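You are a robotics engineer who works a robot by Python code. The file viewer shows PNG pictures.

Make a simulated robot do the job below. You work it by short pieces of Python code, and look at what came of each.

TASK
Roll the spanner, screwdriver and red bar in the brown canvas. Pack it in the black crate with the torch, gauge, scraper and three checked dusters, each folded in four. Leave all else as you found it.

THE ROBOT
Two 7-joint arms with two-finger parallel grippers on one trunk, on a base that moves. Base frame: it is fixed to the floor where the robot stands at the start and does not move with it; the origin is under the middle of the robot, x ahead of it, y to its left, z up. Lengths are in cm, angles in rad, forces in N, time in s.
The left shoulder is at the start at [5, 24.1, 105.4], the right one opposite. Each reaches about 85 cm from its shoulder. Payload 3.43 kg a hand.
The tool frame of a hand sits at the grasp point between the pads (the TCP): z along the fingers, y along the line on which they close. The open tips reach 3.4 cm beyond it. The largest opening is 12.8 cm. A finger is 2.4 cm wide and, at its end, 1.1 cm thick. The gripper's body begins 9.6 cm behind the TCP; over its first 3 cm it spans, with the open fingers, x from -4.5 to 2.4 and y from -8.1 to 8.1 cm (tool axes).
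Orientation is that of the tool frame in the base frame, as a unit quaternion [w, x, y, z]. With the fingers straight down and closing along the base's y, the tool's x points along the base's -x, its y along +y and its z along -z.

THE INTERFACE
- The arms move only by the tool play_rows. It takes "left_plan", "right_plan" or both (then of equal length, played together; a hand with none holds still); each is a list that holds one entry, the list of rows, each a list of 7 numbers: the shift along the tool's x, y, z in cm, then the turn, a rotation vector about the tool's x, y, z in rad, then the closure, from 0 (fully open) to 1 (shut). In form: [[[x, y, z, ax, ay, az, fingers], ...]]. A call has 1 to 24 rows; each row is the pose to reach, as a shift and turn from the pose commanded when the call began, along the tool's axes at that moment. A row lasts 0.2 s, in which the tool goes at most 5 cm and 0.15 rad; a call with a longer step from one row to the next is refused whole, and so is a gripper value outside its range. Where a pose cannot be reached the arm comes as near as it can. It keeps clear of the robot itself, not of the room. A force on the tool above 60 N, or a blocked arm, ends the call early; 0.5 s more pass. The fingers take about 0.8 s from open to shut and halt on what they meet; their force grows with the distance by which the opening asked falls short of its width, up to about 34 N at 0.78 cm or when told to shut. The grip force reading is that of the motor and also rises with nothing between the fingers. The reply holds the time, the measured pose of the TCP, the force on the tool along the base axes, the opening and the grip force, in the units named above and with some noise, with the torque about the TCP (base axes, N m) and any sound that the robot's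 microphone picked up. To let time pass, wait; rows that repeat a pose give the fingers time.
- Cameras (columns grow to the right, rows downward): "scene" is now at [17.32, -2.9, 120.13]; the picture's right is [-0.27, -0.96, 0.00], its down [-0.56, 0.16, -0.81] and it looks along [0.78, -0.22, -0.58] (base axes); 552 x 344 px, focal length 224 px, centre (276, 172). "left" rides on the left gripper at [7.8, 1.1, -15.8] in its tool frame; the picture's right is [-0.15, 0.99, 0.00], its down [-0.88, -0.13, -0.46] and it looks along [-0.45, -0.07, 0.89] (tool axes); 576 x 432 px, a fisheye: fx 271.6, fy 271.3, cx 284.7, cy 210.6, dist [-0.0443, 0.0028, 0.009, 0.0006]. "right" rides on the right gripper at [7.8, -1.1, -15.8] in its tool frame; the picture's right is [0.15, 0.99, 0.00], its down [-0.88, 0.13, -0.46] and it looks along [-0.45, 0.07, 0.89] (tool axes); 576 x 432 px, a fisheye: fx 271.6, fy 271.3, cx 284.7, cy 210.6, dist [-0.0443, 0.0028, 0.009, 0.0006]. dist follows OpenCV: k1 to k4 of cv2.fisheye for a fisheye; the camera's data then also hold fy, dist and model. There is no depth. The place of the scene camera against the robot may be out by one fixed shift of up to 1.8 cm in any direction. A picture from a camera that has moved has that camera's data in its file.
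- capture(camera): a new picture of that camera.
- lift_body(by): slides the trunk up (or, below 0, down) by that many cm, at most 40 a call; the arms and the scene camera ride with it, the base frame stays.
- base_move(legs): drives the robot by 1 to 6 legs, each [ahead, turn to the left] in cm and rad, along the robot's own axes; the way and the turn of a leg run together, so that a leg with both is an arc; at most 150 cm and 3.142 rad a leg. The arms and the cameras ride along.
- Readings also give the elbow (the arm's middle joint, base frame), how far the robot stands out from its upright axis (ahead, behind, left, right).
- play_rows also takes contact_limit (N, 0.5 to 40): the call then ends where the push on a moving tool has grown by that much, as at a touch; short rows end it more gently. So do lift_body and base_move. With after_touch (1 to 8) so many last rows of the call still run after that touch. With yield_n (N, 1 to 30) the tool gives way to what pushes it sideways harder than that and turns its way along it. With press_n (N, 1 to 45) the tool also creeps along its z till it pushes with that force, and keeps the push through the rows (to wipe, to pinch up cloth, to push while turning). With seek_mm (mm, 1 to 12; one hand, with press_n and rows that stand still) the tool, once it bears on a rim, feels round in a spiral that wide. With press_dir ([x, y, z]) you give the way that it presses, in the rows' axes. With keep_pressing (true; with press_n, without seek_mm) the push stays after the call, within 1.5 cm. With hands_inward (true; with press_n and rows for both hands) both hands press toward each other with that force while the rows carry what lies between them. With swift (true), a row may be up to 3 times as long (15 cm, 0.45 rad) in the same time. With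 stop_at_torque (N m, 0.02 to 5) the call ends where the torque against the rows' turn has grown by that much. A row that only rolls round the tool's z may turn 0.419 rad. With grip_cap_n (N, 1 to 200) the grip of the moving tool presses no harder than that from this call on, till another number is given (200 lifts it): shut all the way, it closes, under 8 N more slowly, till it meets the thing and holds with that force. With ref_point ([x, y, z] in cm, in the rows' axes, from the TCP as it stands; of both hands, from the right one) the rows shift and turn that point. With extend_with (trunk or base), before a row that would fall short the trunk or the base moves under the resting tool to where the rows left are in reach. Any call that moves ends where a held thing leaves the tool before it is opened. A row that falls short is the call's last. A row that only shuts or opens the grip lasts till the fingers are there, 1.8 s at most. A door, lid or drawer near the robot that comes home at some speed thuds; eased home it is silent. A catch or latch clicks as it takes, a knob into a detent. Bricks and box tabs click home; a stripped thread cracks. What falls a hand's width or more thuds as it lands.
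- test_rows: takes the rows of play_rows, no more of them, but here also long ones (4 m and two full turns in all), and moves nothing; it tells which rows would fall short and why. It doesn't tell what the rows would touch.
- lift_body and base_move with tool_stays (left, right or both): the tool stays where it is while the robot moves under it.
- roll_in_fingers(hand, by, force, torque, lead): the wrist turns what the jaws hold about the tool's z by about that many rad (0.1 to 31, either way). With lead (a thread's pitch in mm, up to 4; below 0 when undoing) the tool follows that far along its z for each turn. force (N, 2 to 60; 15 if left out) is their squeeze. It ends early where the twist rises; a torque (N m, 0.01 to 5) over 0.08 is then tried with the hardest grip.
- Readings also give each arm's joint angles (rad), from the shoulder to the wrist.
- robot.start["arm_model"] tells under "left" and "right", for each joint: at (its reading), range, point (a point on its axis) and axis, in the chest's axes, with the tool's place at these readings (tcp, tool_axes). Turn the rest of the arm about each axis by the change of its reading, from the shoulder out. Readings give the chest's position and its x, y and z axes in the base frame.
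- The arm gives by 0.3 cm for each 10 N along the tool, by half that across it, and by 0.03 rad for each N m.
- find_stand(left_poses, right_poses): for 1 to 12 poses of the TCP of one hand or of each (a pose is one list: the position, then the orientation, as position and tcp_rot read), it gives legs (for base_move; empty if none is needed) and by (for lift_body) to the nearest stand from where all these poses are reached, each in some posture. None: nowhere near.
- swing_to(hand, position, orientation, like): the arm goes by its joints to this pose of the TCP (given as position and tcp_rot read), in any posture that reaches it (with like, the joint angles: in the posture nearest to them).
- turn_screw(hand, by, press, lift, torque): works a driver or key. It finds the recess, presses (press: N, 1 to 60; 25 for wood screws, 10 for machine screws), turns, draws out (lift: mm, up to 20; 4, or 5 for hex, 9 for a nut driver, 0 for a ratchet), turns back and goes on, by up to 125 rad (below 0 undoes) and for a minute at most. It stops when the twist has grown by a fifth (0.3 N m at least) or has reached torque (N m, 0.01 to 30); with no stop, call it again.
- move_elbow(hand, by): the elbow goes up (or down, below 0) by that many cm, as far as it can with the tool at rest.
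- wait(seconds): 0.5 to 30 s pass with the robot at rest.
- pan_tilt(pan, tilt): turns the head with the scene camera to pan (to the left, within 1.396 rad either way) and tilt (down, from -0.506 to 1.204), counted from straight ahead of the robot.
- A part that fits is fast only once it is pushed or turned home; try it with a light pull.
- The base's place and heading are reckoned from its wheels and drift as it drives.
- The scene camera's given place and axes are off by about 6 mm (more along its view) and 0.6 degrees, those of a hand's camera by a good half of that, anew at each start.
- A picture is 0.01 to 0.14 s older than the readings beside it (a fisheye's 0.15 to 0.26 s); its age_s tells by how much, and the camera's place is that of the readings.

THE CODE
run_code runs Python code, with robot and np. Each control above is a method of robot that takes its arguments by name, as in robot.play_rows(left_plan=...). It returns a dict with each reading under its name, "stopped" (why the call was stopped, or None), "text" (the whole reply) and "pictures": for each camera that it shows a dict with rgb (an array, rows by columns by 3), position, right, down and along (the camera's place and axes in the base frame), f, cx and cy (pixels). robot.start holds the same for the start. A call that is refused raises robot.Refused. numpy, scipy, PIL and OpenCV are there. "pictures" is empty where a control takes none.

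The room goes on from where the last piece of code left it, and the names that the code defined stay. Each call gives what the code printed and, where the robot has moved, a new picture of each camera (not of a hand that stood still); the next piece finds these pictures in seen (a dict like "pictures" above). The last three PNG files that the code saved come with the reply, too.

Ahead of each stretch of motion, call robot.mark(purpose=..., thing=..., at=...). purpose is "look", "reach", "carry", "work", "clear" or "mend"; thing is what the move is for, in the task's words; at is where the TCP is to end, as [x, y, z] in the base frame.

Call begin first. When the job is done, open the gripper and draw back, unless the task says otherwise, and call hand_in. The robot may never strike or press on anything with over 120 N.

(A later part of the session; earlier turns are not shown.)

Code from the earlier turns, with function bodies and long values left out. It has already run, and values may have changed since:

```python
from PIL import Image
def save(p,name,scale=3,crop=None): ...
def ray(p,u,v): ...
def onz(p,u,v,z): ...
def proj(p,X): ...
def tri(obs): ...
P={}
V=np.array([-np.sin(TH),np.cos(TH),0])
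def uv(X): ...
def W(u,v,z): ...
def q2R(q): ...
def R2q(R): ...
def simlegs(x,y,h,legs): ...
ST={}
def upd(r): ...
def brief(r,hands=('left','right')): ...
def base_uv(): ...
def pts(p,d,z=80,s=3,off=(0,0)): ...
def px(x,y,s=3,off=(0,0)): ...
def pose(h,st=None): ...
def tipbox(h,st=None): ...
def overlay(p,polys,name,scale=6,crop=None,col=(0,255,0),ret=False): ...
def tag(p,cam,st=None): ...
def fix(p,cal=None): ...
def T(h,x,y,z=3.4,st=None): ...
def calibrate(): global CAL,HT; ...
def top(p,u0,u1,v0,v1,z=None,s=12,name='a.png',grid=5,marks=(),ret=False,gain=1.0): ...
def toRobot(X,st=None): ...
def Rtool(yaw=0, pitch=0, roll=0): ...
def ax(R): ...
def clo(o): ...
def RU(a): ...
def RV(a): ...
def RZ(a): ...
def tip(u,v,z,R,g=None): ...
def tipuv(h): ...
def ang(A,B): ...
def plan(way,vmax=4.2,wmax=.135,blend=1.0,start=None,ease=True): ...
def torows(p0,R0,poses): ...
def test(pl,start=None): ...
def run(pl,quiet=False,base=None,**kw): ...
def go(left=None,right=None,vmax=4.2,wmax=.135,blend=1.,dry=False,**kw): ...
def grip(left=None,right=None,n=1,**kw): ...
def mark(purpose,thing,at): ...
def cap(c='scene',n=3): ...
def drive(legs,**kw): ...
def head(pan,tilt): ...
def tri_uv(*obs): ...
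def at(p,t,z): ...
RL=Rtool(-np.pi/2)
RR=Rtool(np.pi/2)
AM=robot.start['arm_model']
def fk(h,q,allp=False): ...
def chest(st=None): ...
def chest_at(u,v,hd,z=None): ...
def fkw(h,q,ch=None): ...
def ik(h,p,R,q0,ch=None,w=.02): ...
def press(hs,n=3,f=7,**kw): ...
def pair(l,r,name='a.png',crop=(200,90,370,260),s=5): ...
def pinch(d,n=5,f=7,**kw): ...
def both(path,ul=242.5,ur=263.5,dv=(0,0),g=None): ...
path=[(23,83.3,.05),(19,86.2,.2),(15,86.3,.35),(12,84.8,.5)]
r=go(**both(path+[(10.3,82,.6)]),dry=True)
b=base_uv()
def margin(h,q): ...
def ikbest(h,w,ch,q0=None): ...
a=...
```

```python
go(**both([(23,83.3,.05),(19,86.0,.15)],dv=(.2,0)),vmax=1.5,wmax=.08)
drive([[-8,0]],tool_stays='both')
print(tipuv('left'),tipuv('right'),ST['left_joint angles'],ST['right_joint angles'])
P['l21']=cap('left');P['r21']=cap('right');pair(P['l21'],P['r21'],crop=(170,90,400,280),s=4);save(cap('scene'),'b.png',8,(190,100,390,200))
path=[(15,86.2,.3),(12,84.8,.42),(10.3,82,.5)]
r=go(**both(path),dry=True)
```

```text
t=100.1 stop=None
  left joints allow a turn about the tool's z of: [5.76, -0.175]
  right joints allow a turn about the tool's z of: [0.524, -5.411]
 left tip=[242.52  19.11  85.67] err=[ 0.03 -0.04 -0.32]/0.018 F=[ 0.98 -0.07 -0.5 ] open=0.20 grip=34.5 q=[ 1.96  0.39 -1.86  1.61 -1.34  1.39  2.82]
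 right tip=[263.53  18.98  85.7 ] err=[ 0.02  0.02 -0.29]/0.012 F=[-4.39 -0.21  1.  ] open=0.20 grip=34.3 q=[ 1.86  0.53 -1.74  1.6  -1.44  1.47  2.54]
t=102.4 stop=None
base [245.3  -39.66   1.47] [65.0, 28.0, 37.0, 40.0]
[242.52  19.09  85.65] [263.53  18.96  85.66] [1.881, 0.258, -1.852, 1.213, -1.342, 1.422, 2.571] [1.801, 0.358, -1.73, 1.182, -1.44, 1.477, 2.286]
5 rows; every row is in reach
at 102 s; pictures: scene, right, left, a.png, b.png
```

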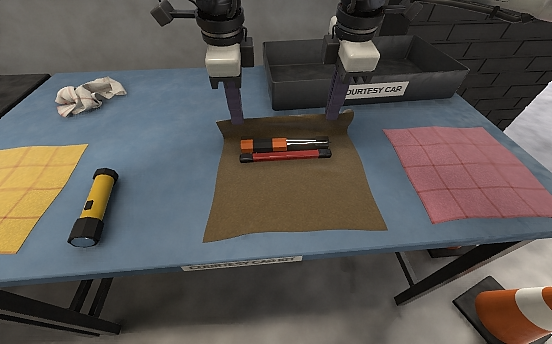

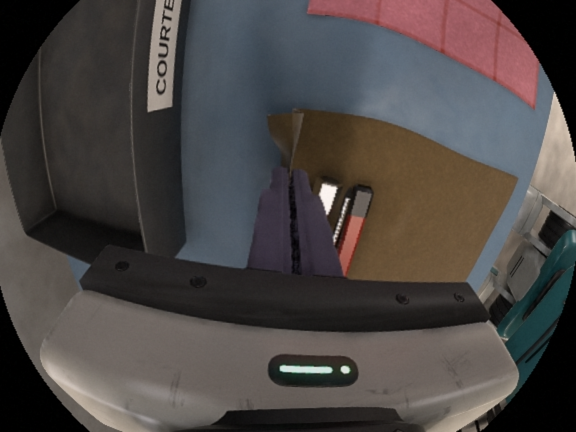

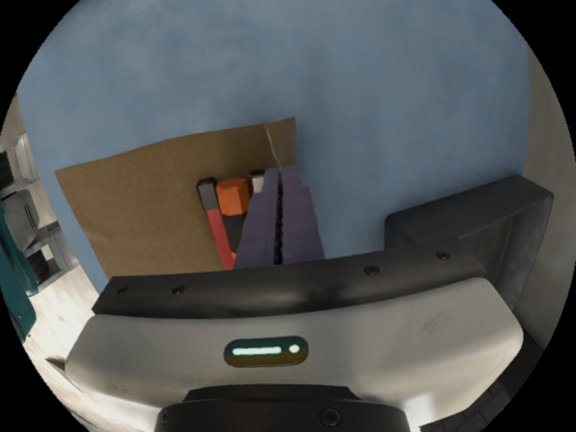

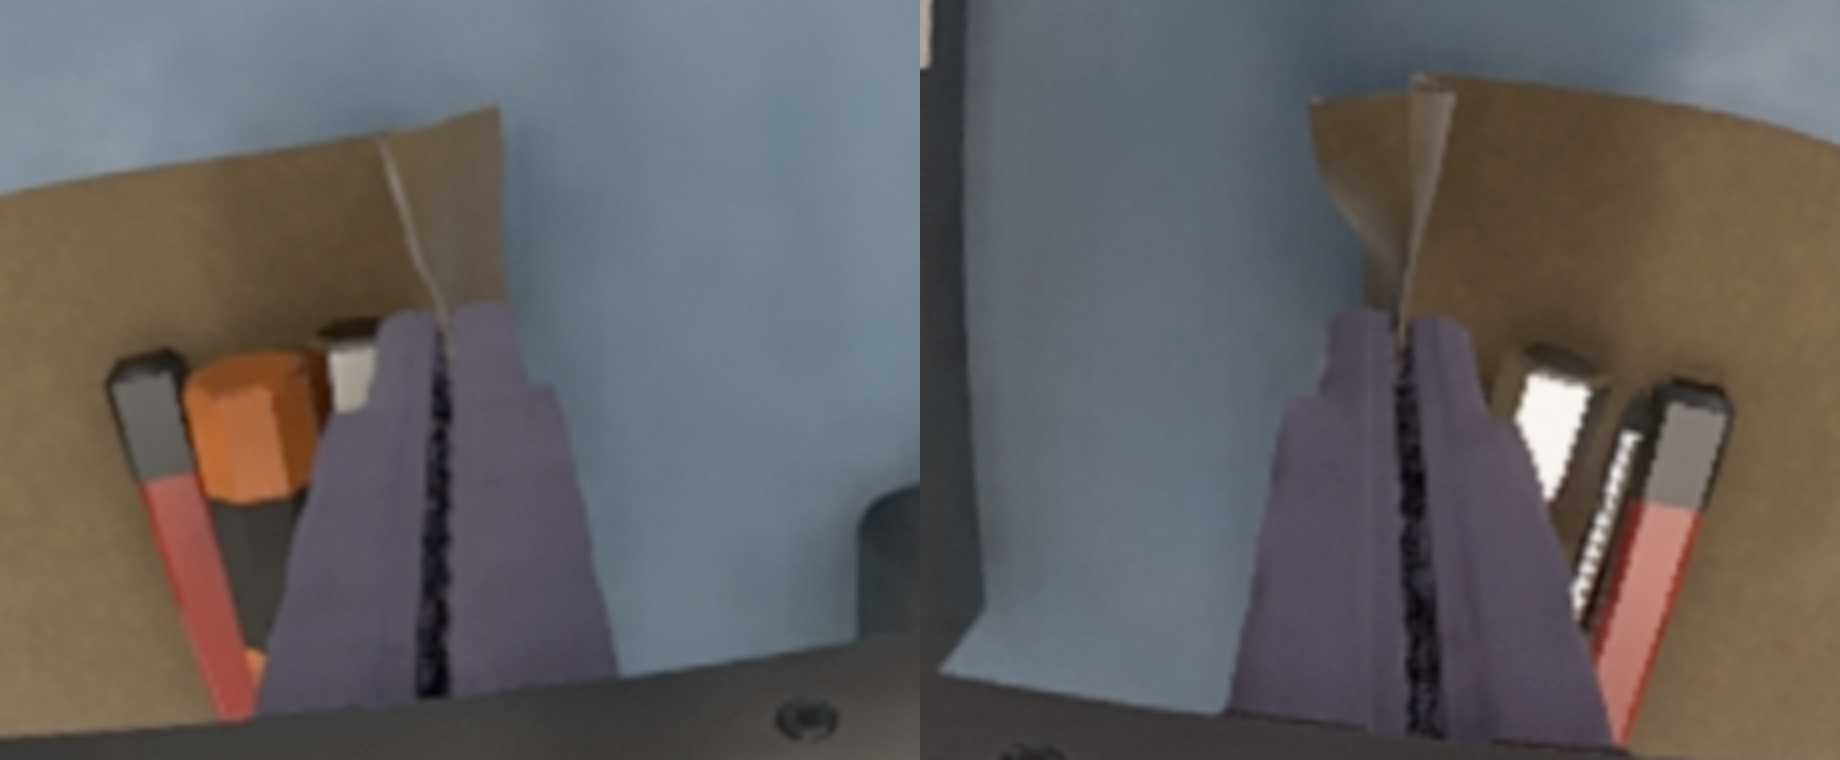

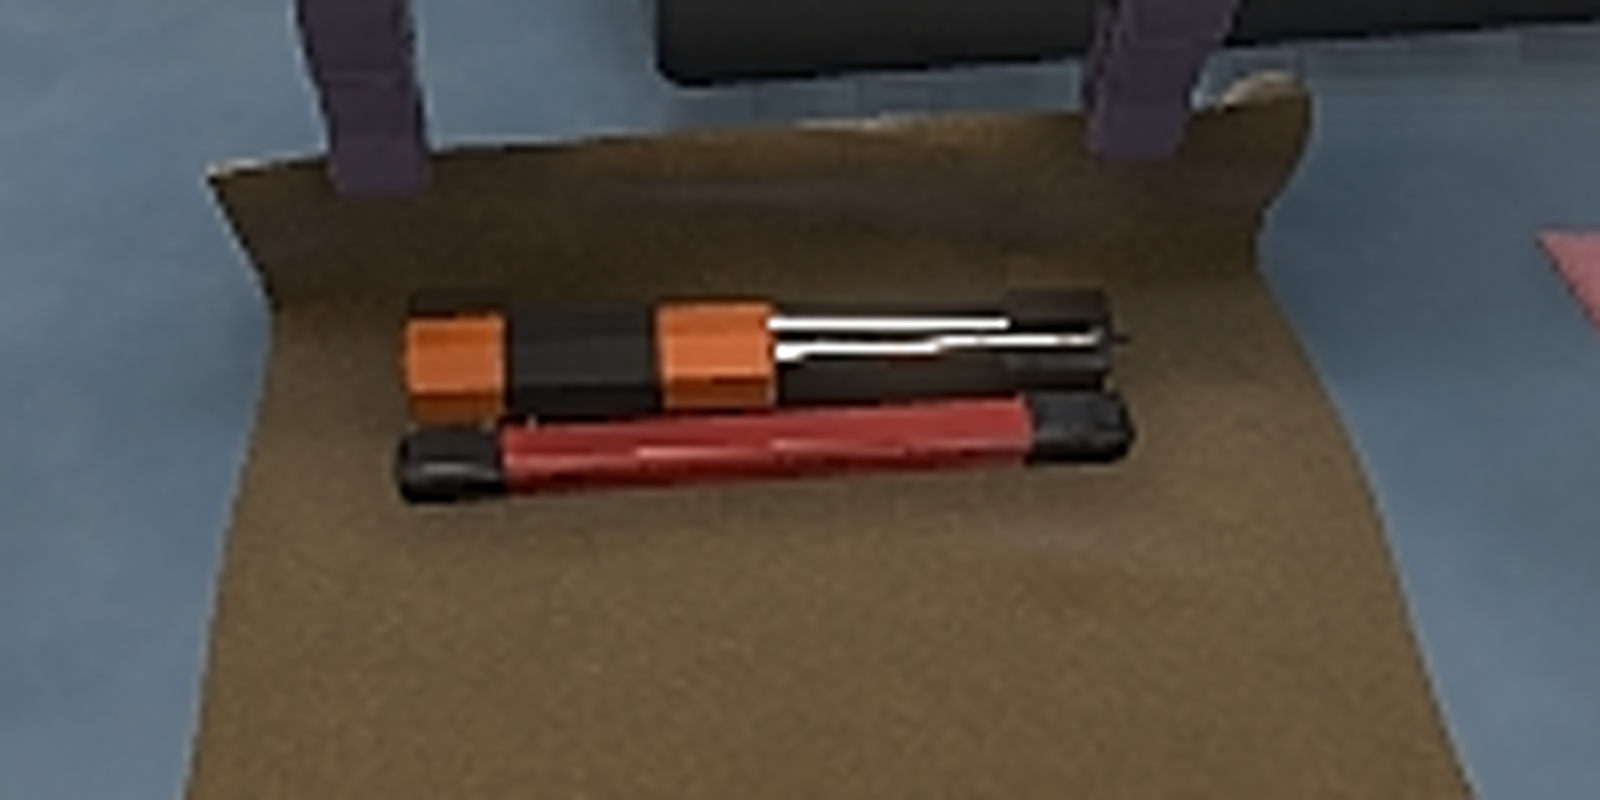

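```python
go(**both([(15,86.0,.3),(12,84.6,.42),(10.5,82.2,.5)],dv=(.2,0)),vmax=1.2,wmax=.06)
def look(n,crop=(170,90,400,280),sc=(190,100,390,220),s=4,ss=8):
    P['l%s'%n]=cap('left');P['r%s'%n]=cap('right');P['s%s'%n]=cap('scene')
    pair(P['l%s'%n],P['r%s'%n],crop=crop,s=s);save(np.clip(255*(P['s%s'%n]['rgb']/255.)**.8,0,255).astype(np.uint8),'b.png',ss,sc)
look(22)
```

```text
t=105.6 stop=None
  left joints allow a turn about the tool's z of: [6.283, -0.175]
  right joints allow a turn about the tool's z of: [0.175, -6.109]
 left tip=[242.5   10.63  82.22] err=[-0.01 -0.07  0.03]/0.002 F=[ 1.36 -2.59  1.4 ] open=0.20 grip=34.0 q=[ 1.26  0.41 -1.22  1.99 -2.27  1.86  3.01]
 right tip=[263.45  10.47  82.24] err=[-0.06 -0.02  0.05]/0.004 F=[-0.26  0.44  1.4 ] open=0.20 grip=33.8 q=[ 1.82  0.7  -1.83  2.05 -1.93  1.25  2.91]
at 106 s; pictures: scene, right, left, a.png, b.png
```

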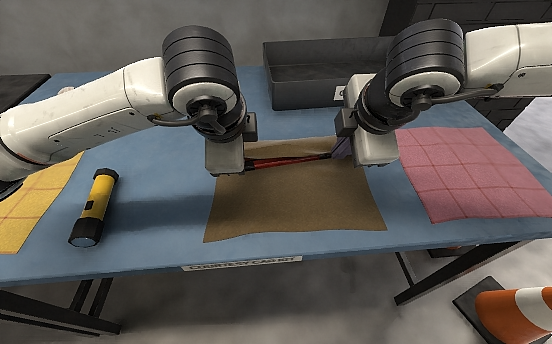

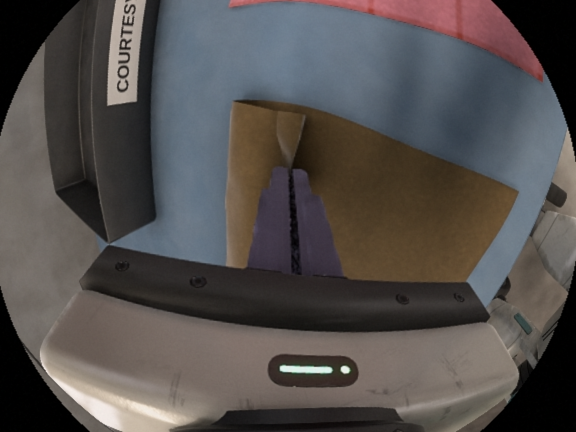

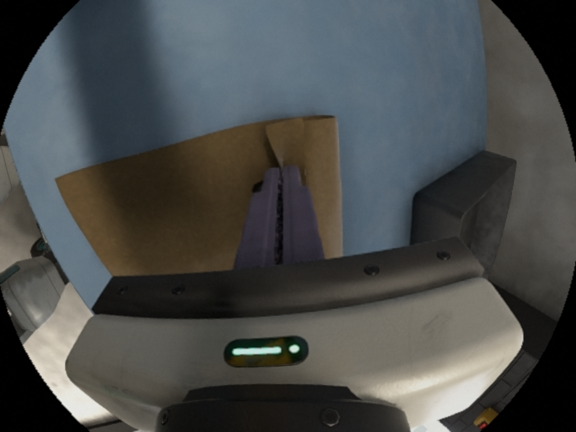

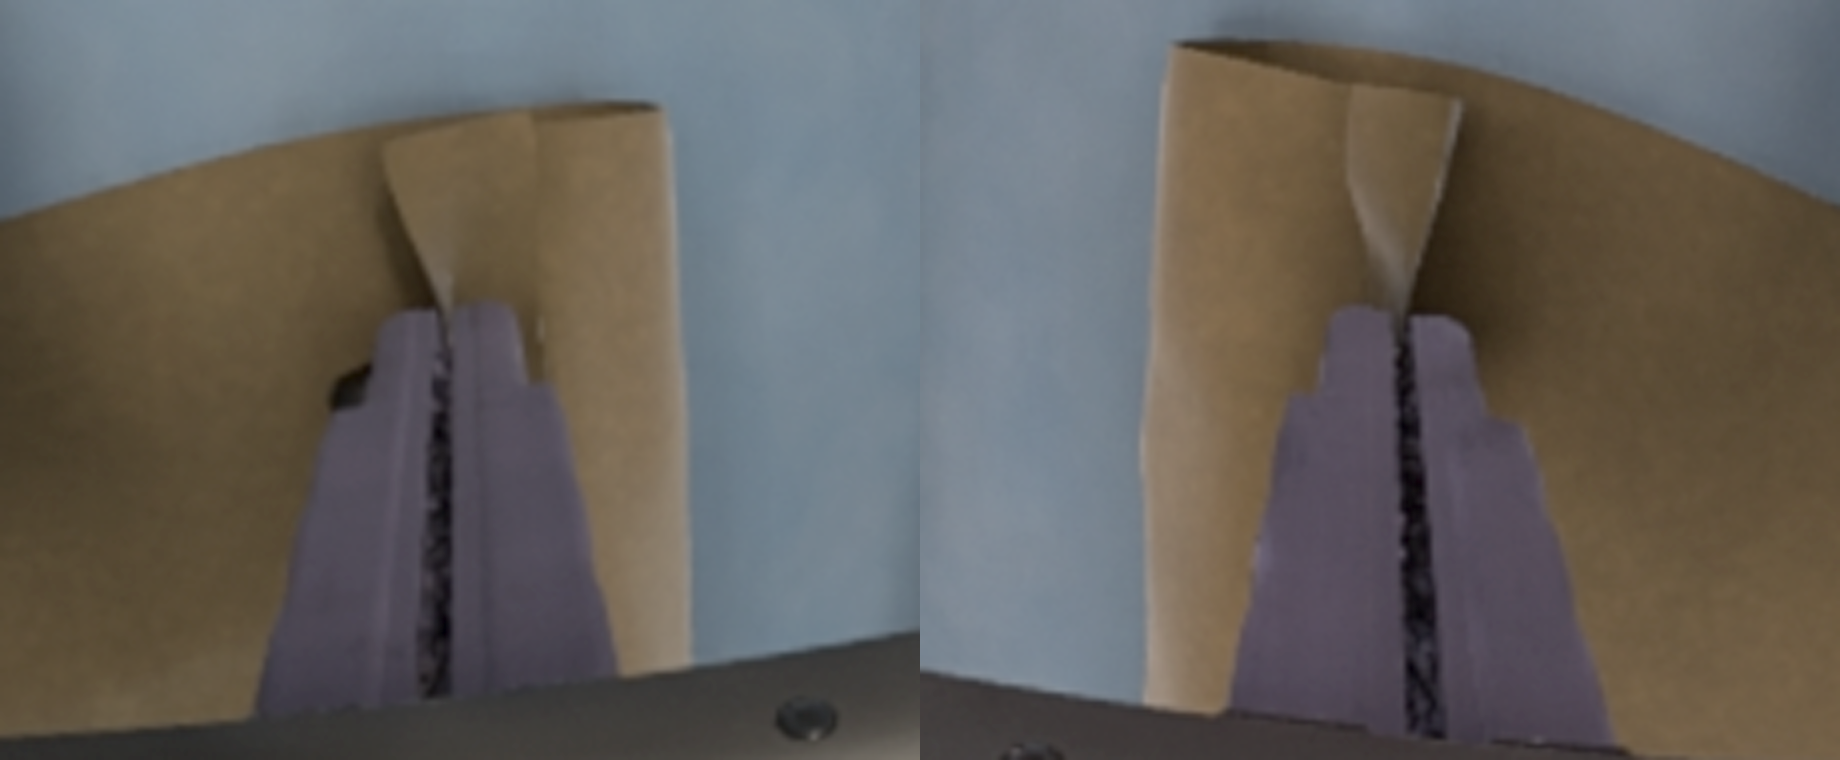

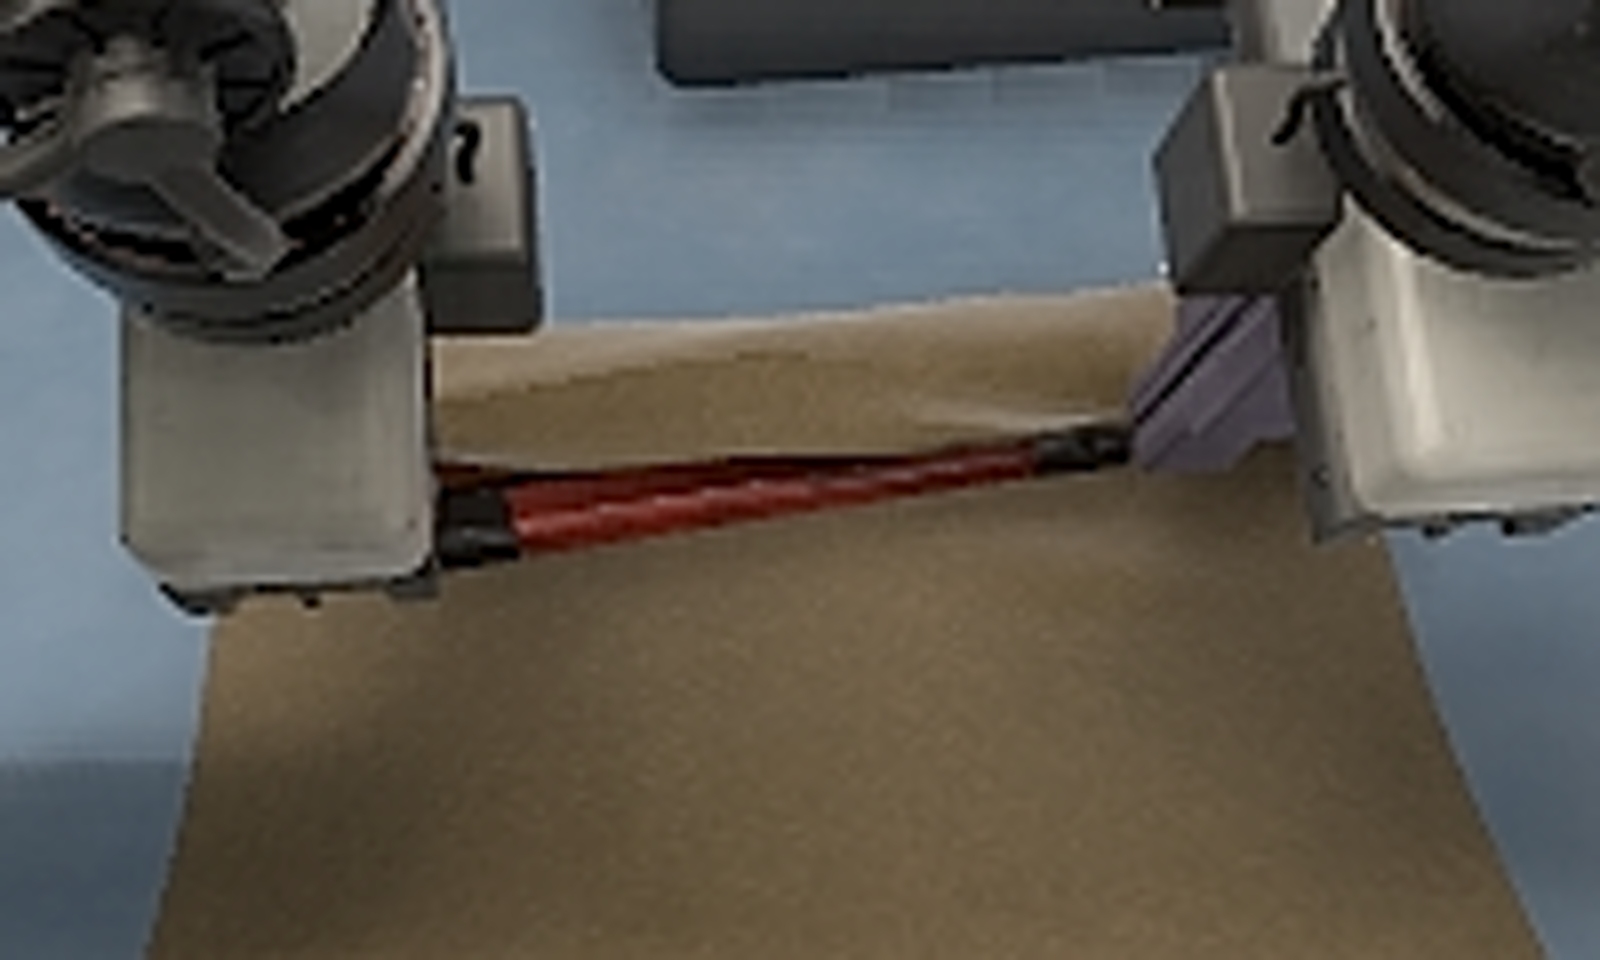

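```python
a=top(P['l22'],234,254,-8,22,s=30,z=81,grid=2,ret=True,gain=1.3);b=top(P['r22'],252,272,-8,22,s=30,z=81,grid=2,ret=True,gain=1.3)
Image.fromarray(np.hstack([a,b])).save('a.png')
top(P['s22'],234,272,-8,22,s=30,z=81,grid=2,gain=1.3,name='b.png')
```

```text
at 106 s; pictures: a.png, b.png
```

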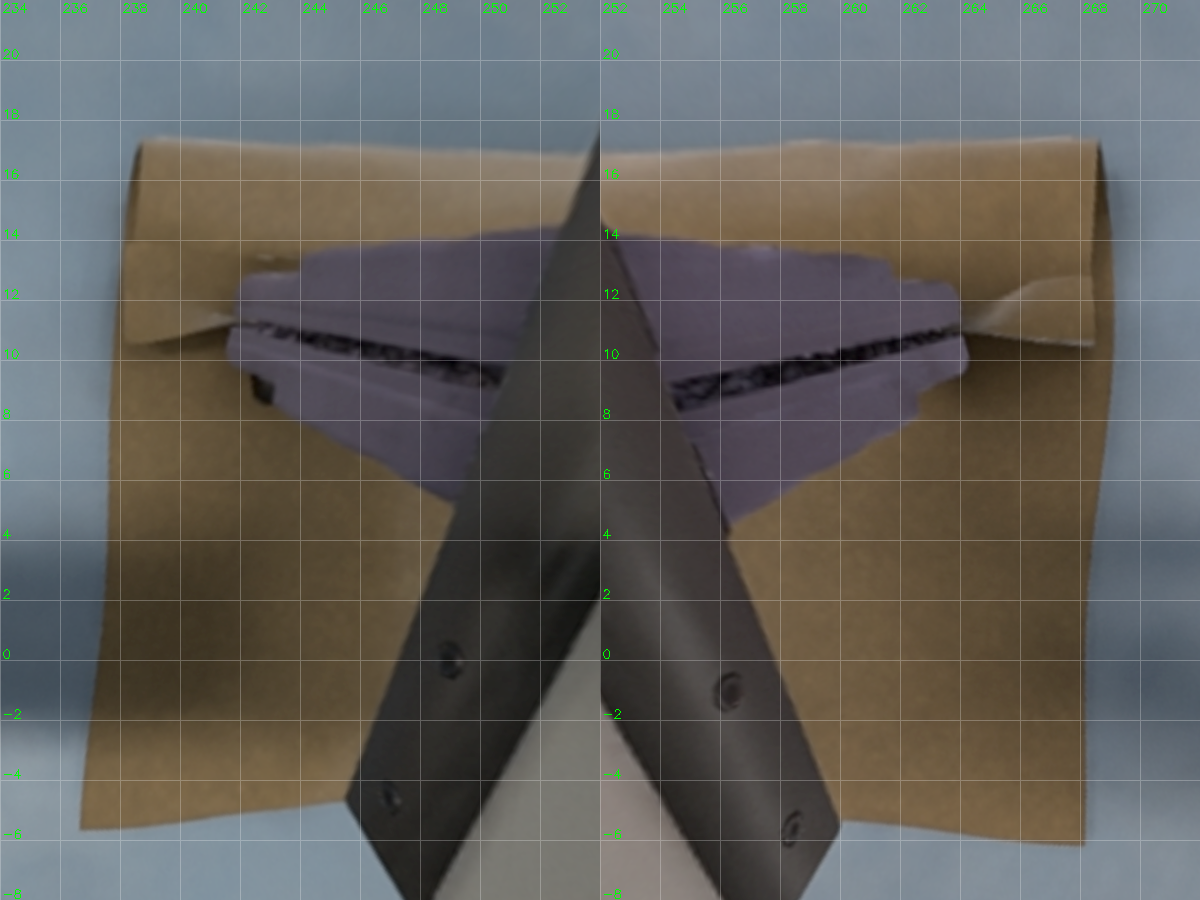

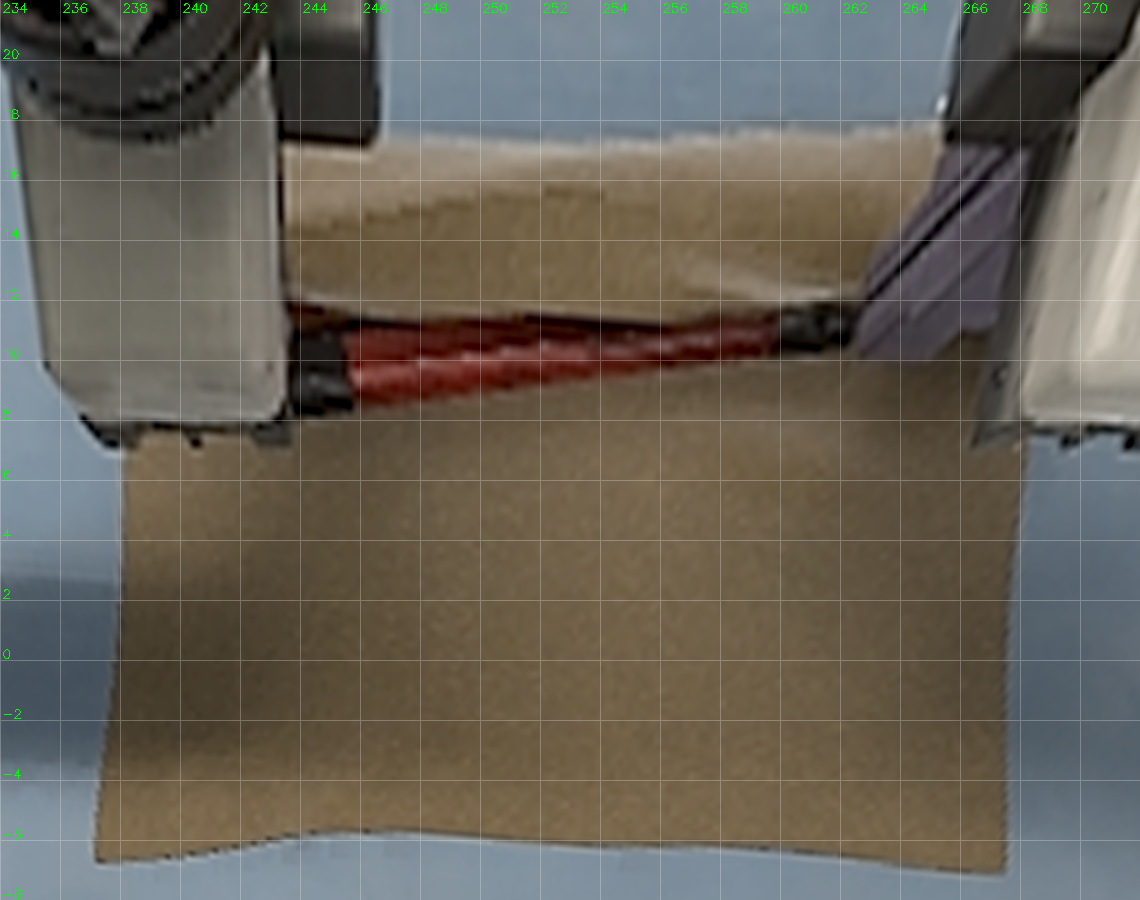

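```python
mark('clear','the brown canvas',W(253,5,86))
pl={}
for h in('left','right'):
    p,R=pose(h);s=RU(.5)@V
    pl[h]=[(p+.25*s,R,clo(1.3)),(p+.5*s,R,clo(1.3)),(p+.5*s,R,clo(1.3)),(p+.5*s-.6*V,R,clo(1.3)),(p+.5*s-1.4*V,R,clo(1.3)),(p+.5*s-2.2*V,R,clo(1.3)),(p+.5*s-3*V,R,clo(1.3))]
r=test(pl)
run(pl);look(23)
```

```text
7 rows; every row is in reach
t=107.6 stop=None
  left joints allow a turn about the tool's z of: [6.283, 0.0]
  right joints allow a turn about the tool's z of: [0.0, -6.109]
 left tip=[242.48   8.12  82.45] err=[-0.02  0.06 -0.01]/0.002 F=[0.5  0.08 0.3 ] open=1.28 grip=0.1 q=[ 1.16  0.37 -1.12  2.08 -2.33  1.99  3.01]
 right tip=[263.5    7.93  82.43] err=[ 0.05 -0.01 -0.06]/0.008 F=[0.07 0.98 0.5 ] open=1.32 grip=0.1 q=[ 1.84  0.73 -1.83  2.15 -1.96  1.28  2.98]
at 108 s; pictures: scene, right, left, a.png, b.png
```

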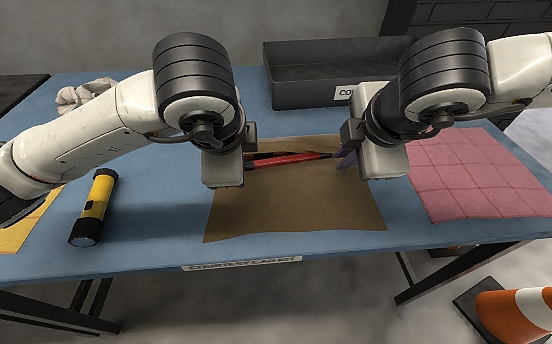

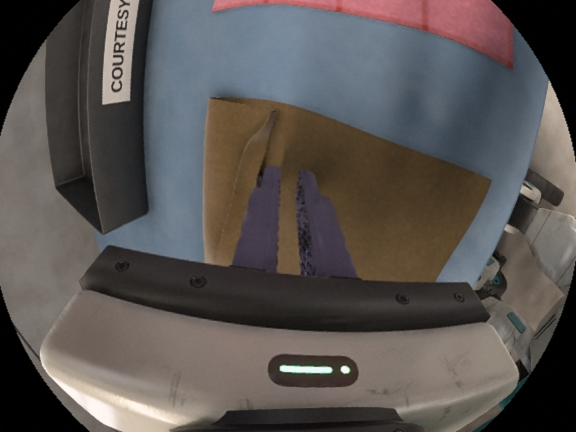

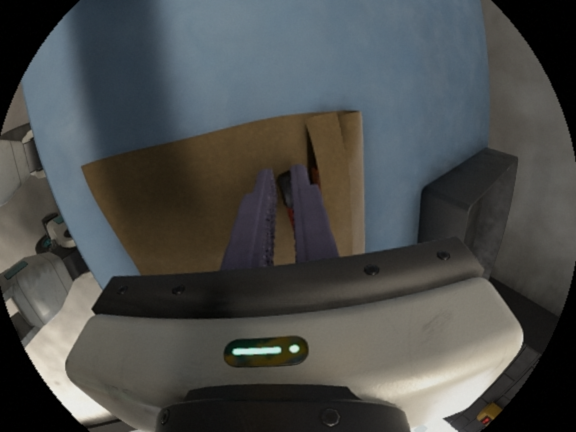

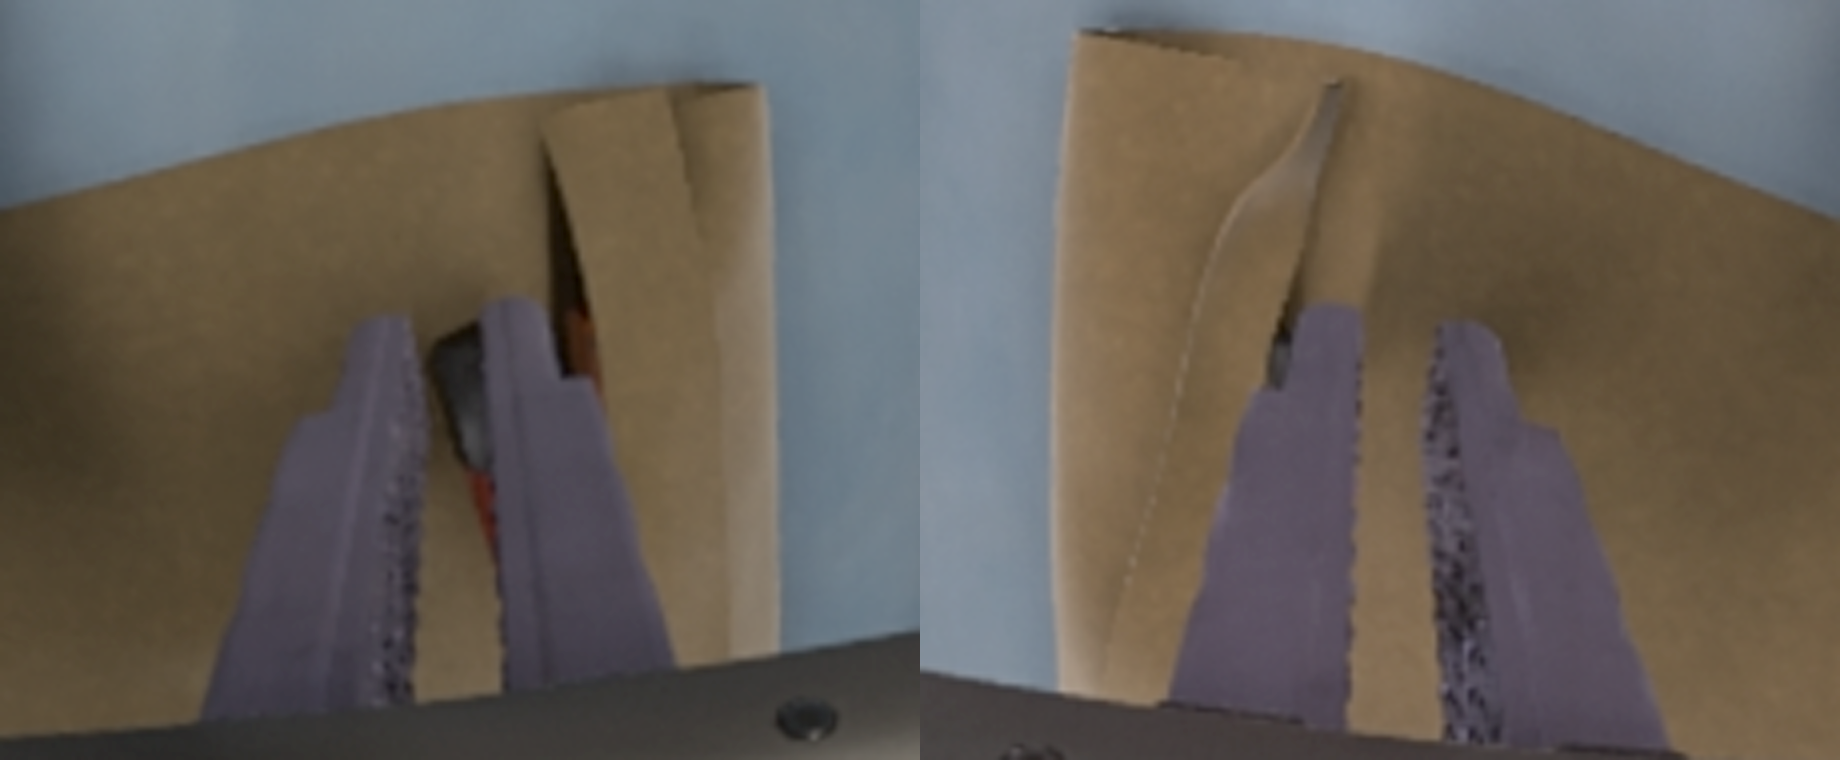

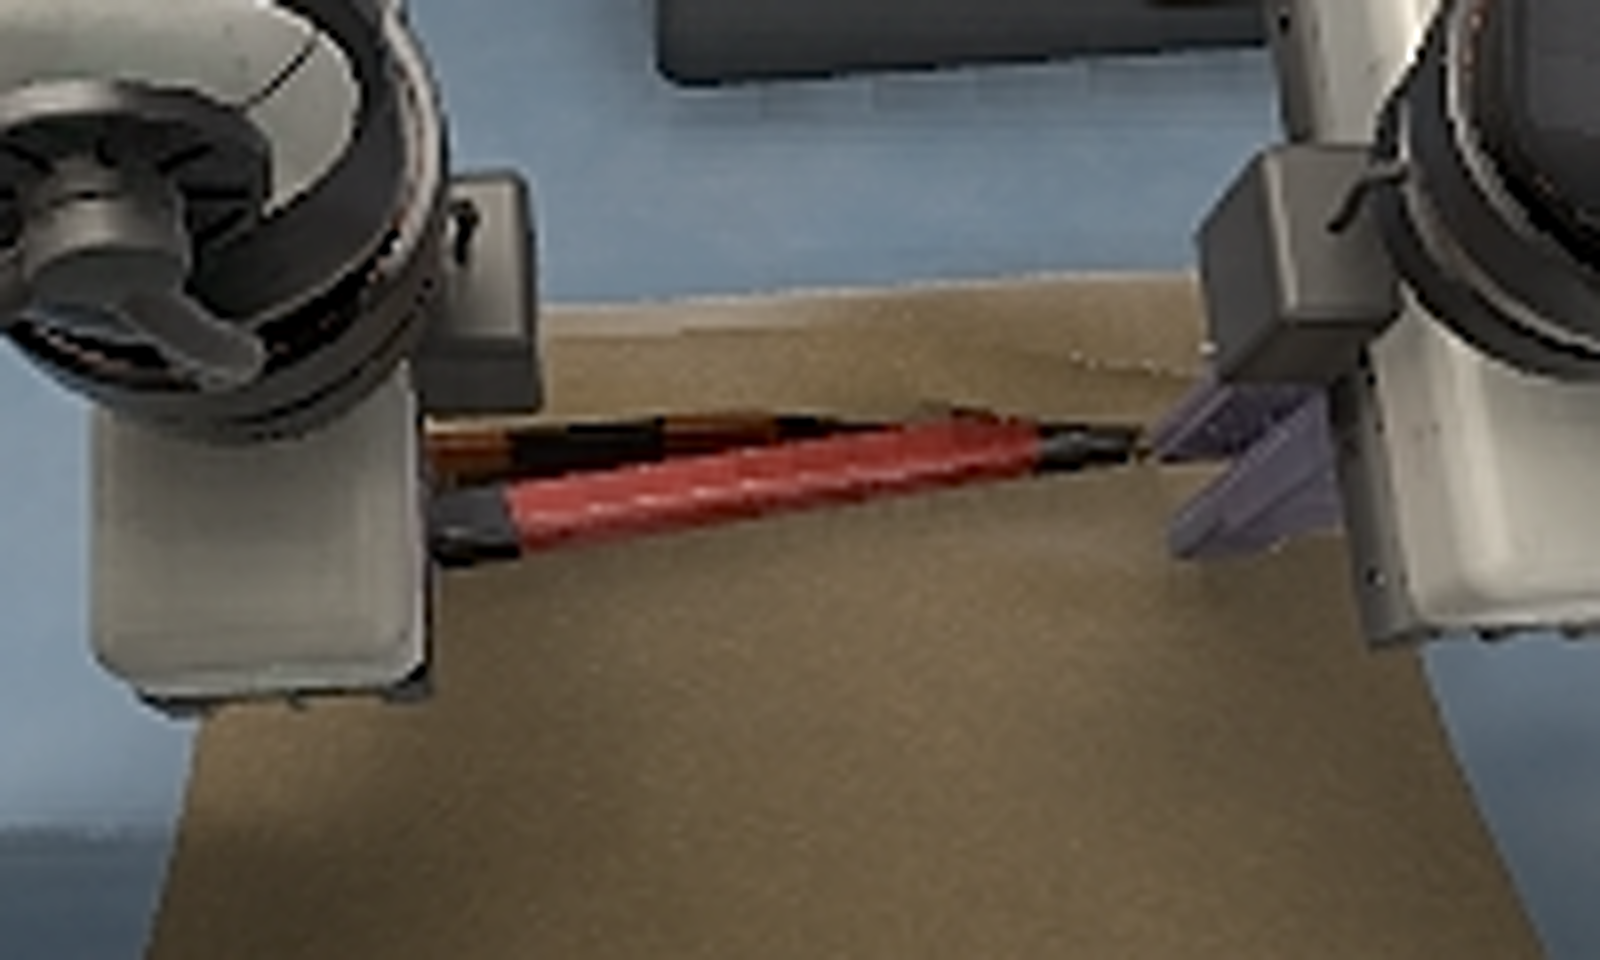

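```python
def top2(n,v0=2,v1=20,z=81,ul=(234,252),ur=(254,272),s=45,name='a.png',grid=2):
    a=top(P['l%s'%n],*ul,v0,v1,s=s,z=z,grid=grid,ret=True,gain=1.3);b=top(P['r%s'%n],*ur,v0,v1,s=s,z=z,grid=grid,ret=True,gain=1.3)
    Image.fromarray(np.hstack([a,b])).save(name)
top2(23,z=80.6)
```

```text
at 108 s; pictures: a.png
```

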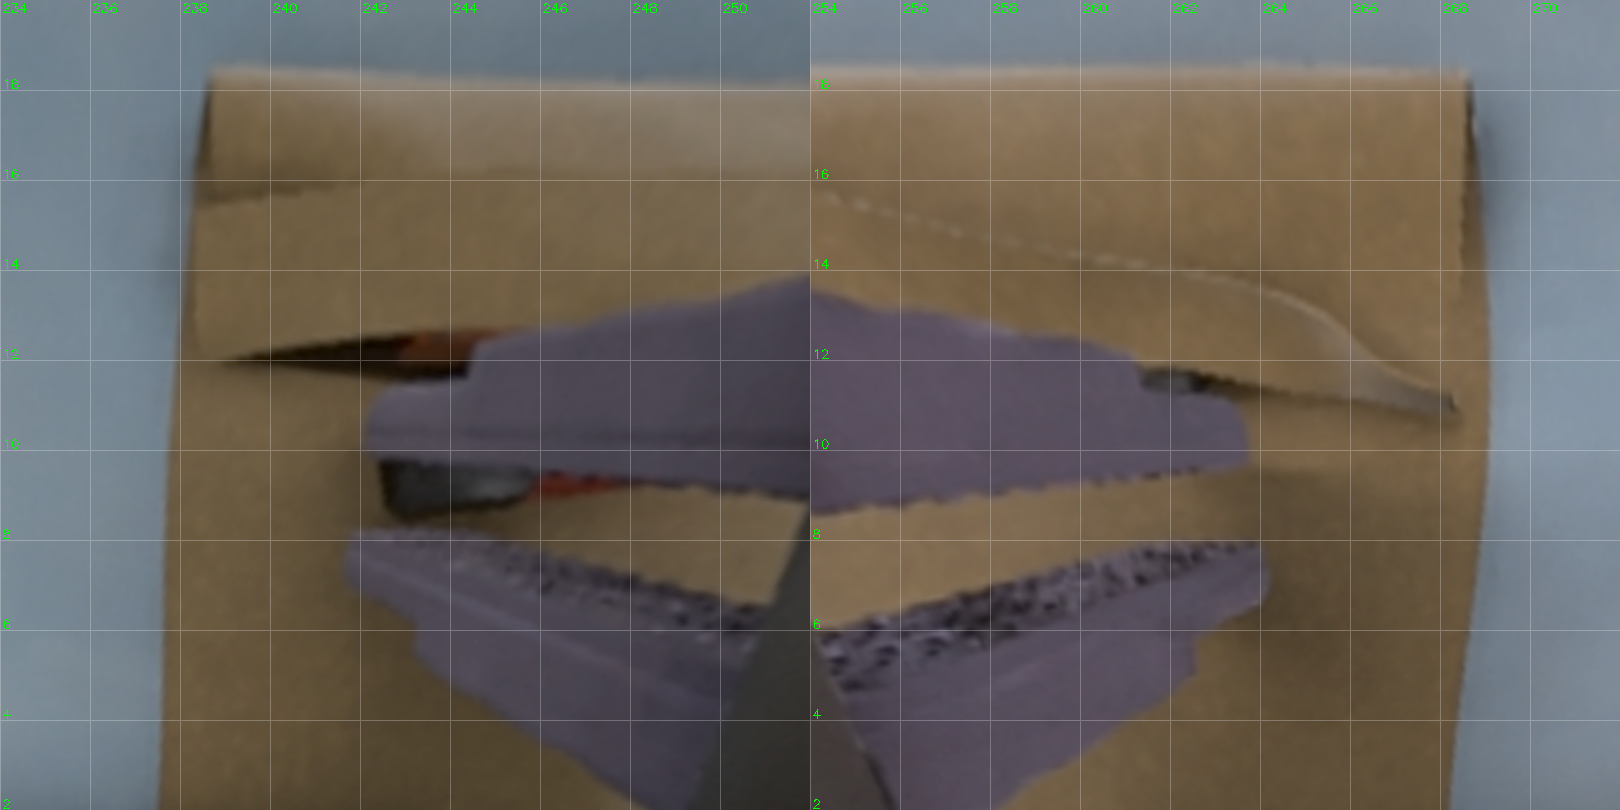

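```python
mark('mend','the brown canvas',W(252.5,13,84))
a=.33
wl=[tip(241.5,9.5,85,RU(.42)@RL,clo(.6)),tip(239.8,15.3,84.3,RU(a)@RL,1),tip(239.8,15.35,81.4,RU(a)@RL)]
wr=[tip(264.3,9,85,RU(.42)@RR,clo(.6)),tip(265.2,13.6,84.3,RU(a)@RR,1),tip(265.2,13.6,81.4,RU(a)@RR)]
r=go(left=wl,right=wr,dry=True)
go(left=wl,right=wr,vmax=2.5,blend=.8,grip_cap_n=10)
look(24);top2(24,z=80.6,name='c.png')
```

```text
5 rows; every row is in reach
t=109.9 stop=None
  left joints allow a turn about the tool's z of: [5.934, -0.349]
  right joints allow a turn about the tool's z of: [0.349, -5.585]
 left tip=[239.86  15.36  81.47] err=[0.06 0.   0.06]/0.003 F=[ 0.46 -0.68  1.1 ] open=0.08 grip=0.1 q=[ 1.22  0.41 -1.06  1.72 -2.19  1.84  2.72]
 right tip=[265.2   13.57  81.4 ] err=[ 0.   -0.01  0.  ]/0.006 F=[-1.43  0.44  0.2 ] open=0.00 grip=19.1 q=[ 1.8   0.64 -1.82  1.75 -1.69  1.26  2.62]
at 110 s; pictures: scene, right, left, a.png, b.png, c.png
```

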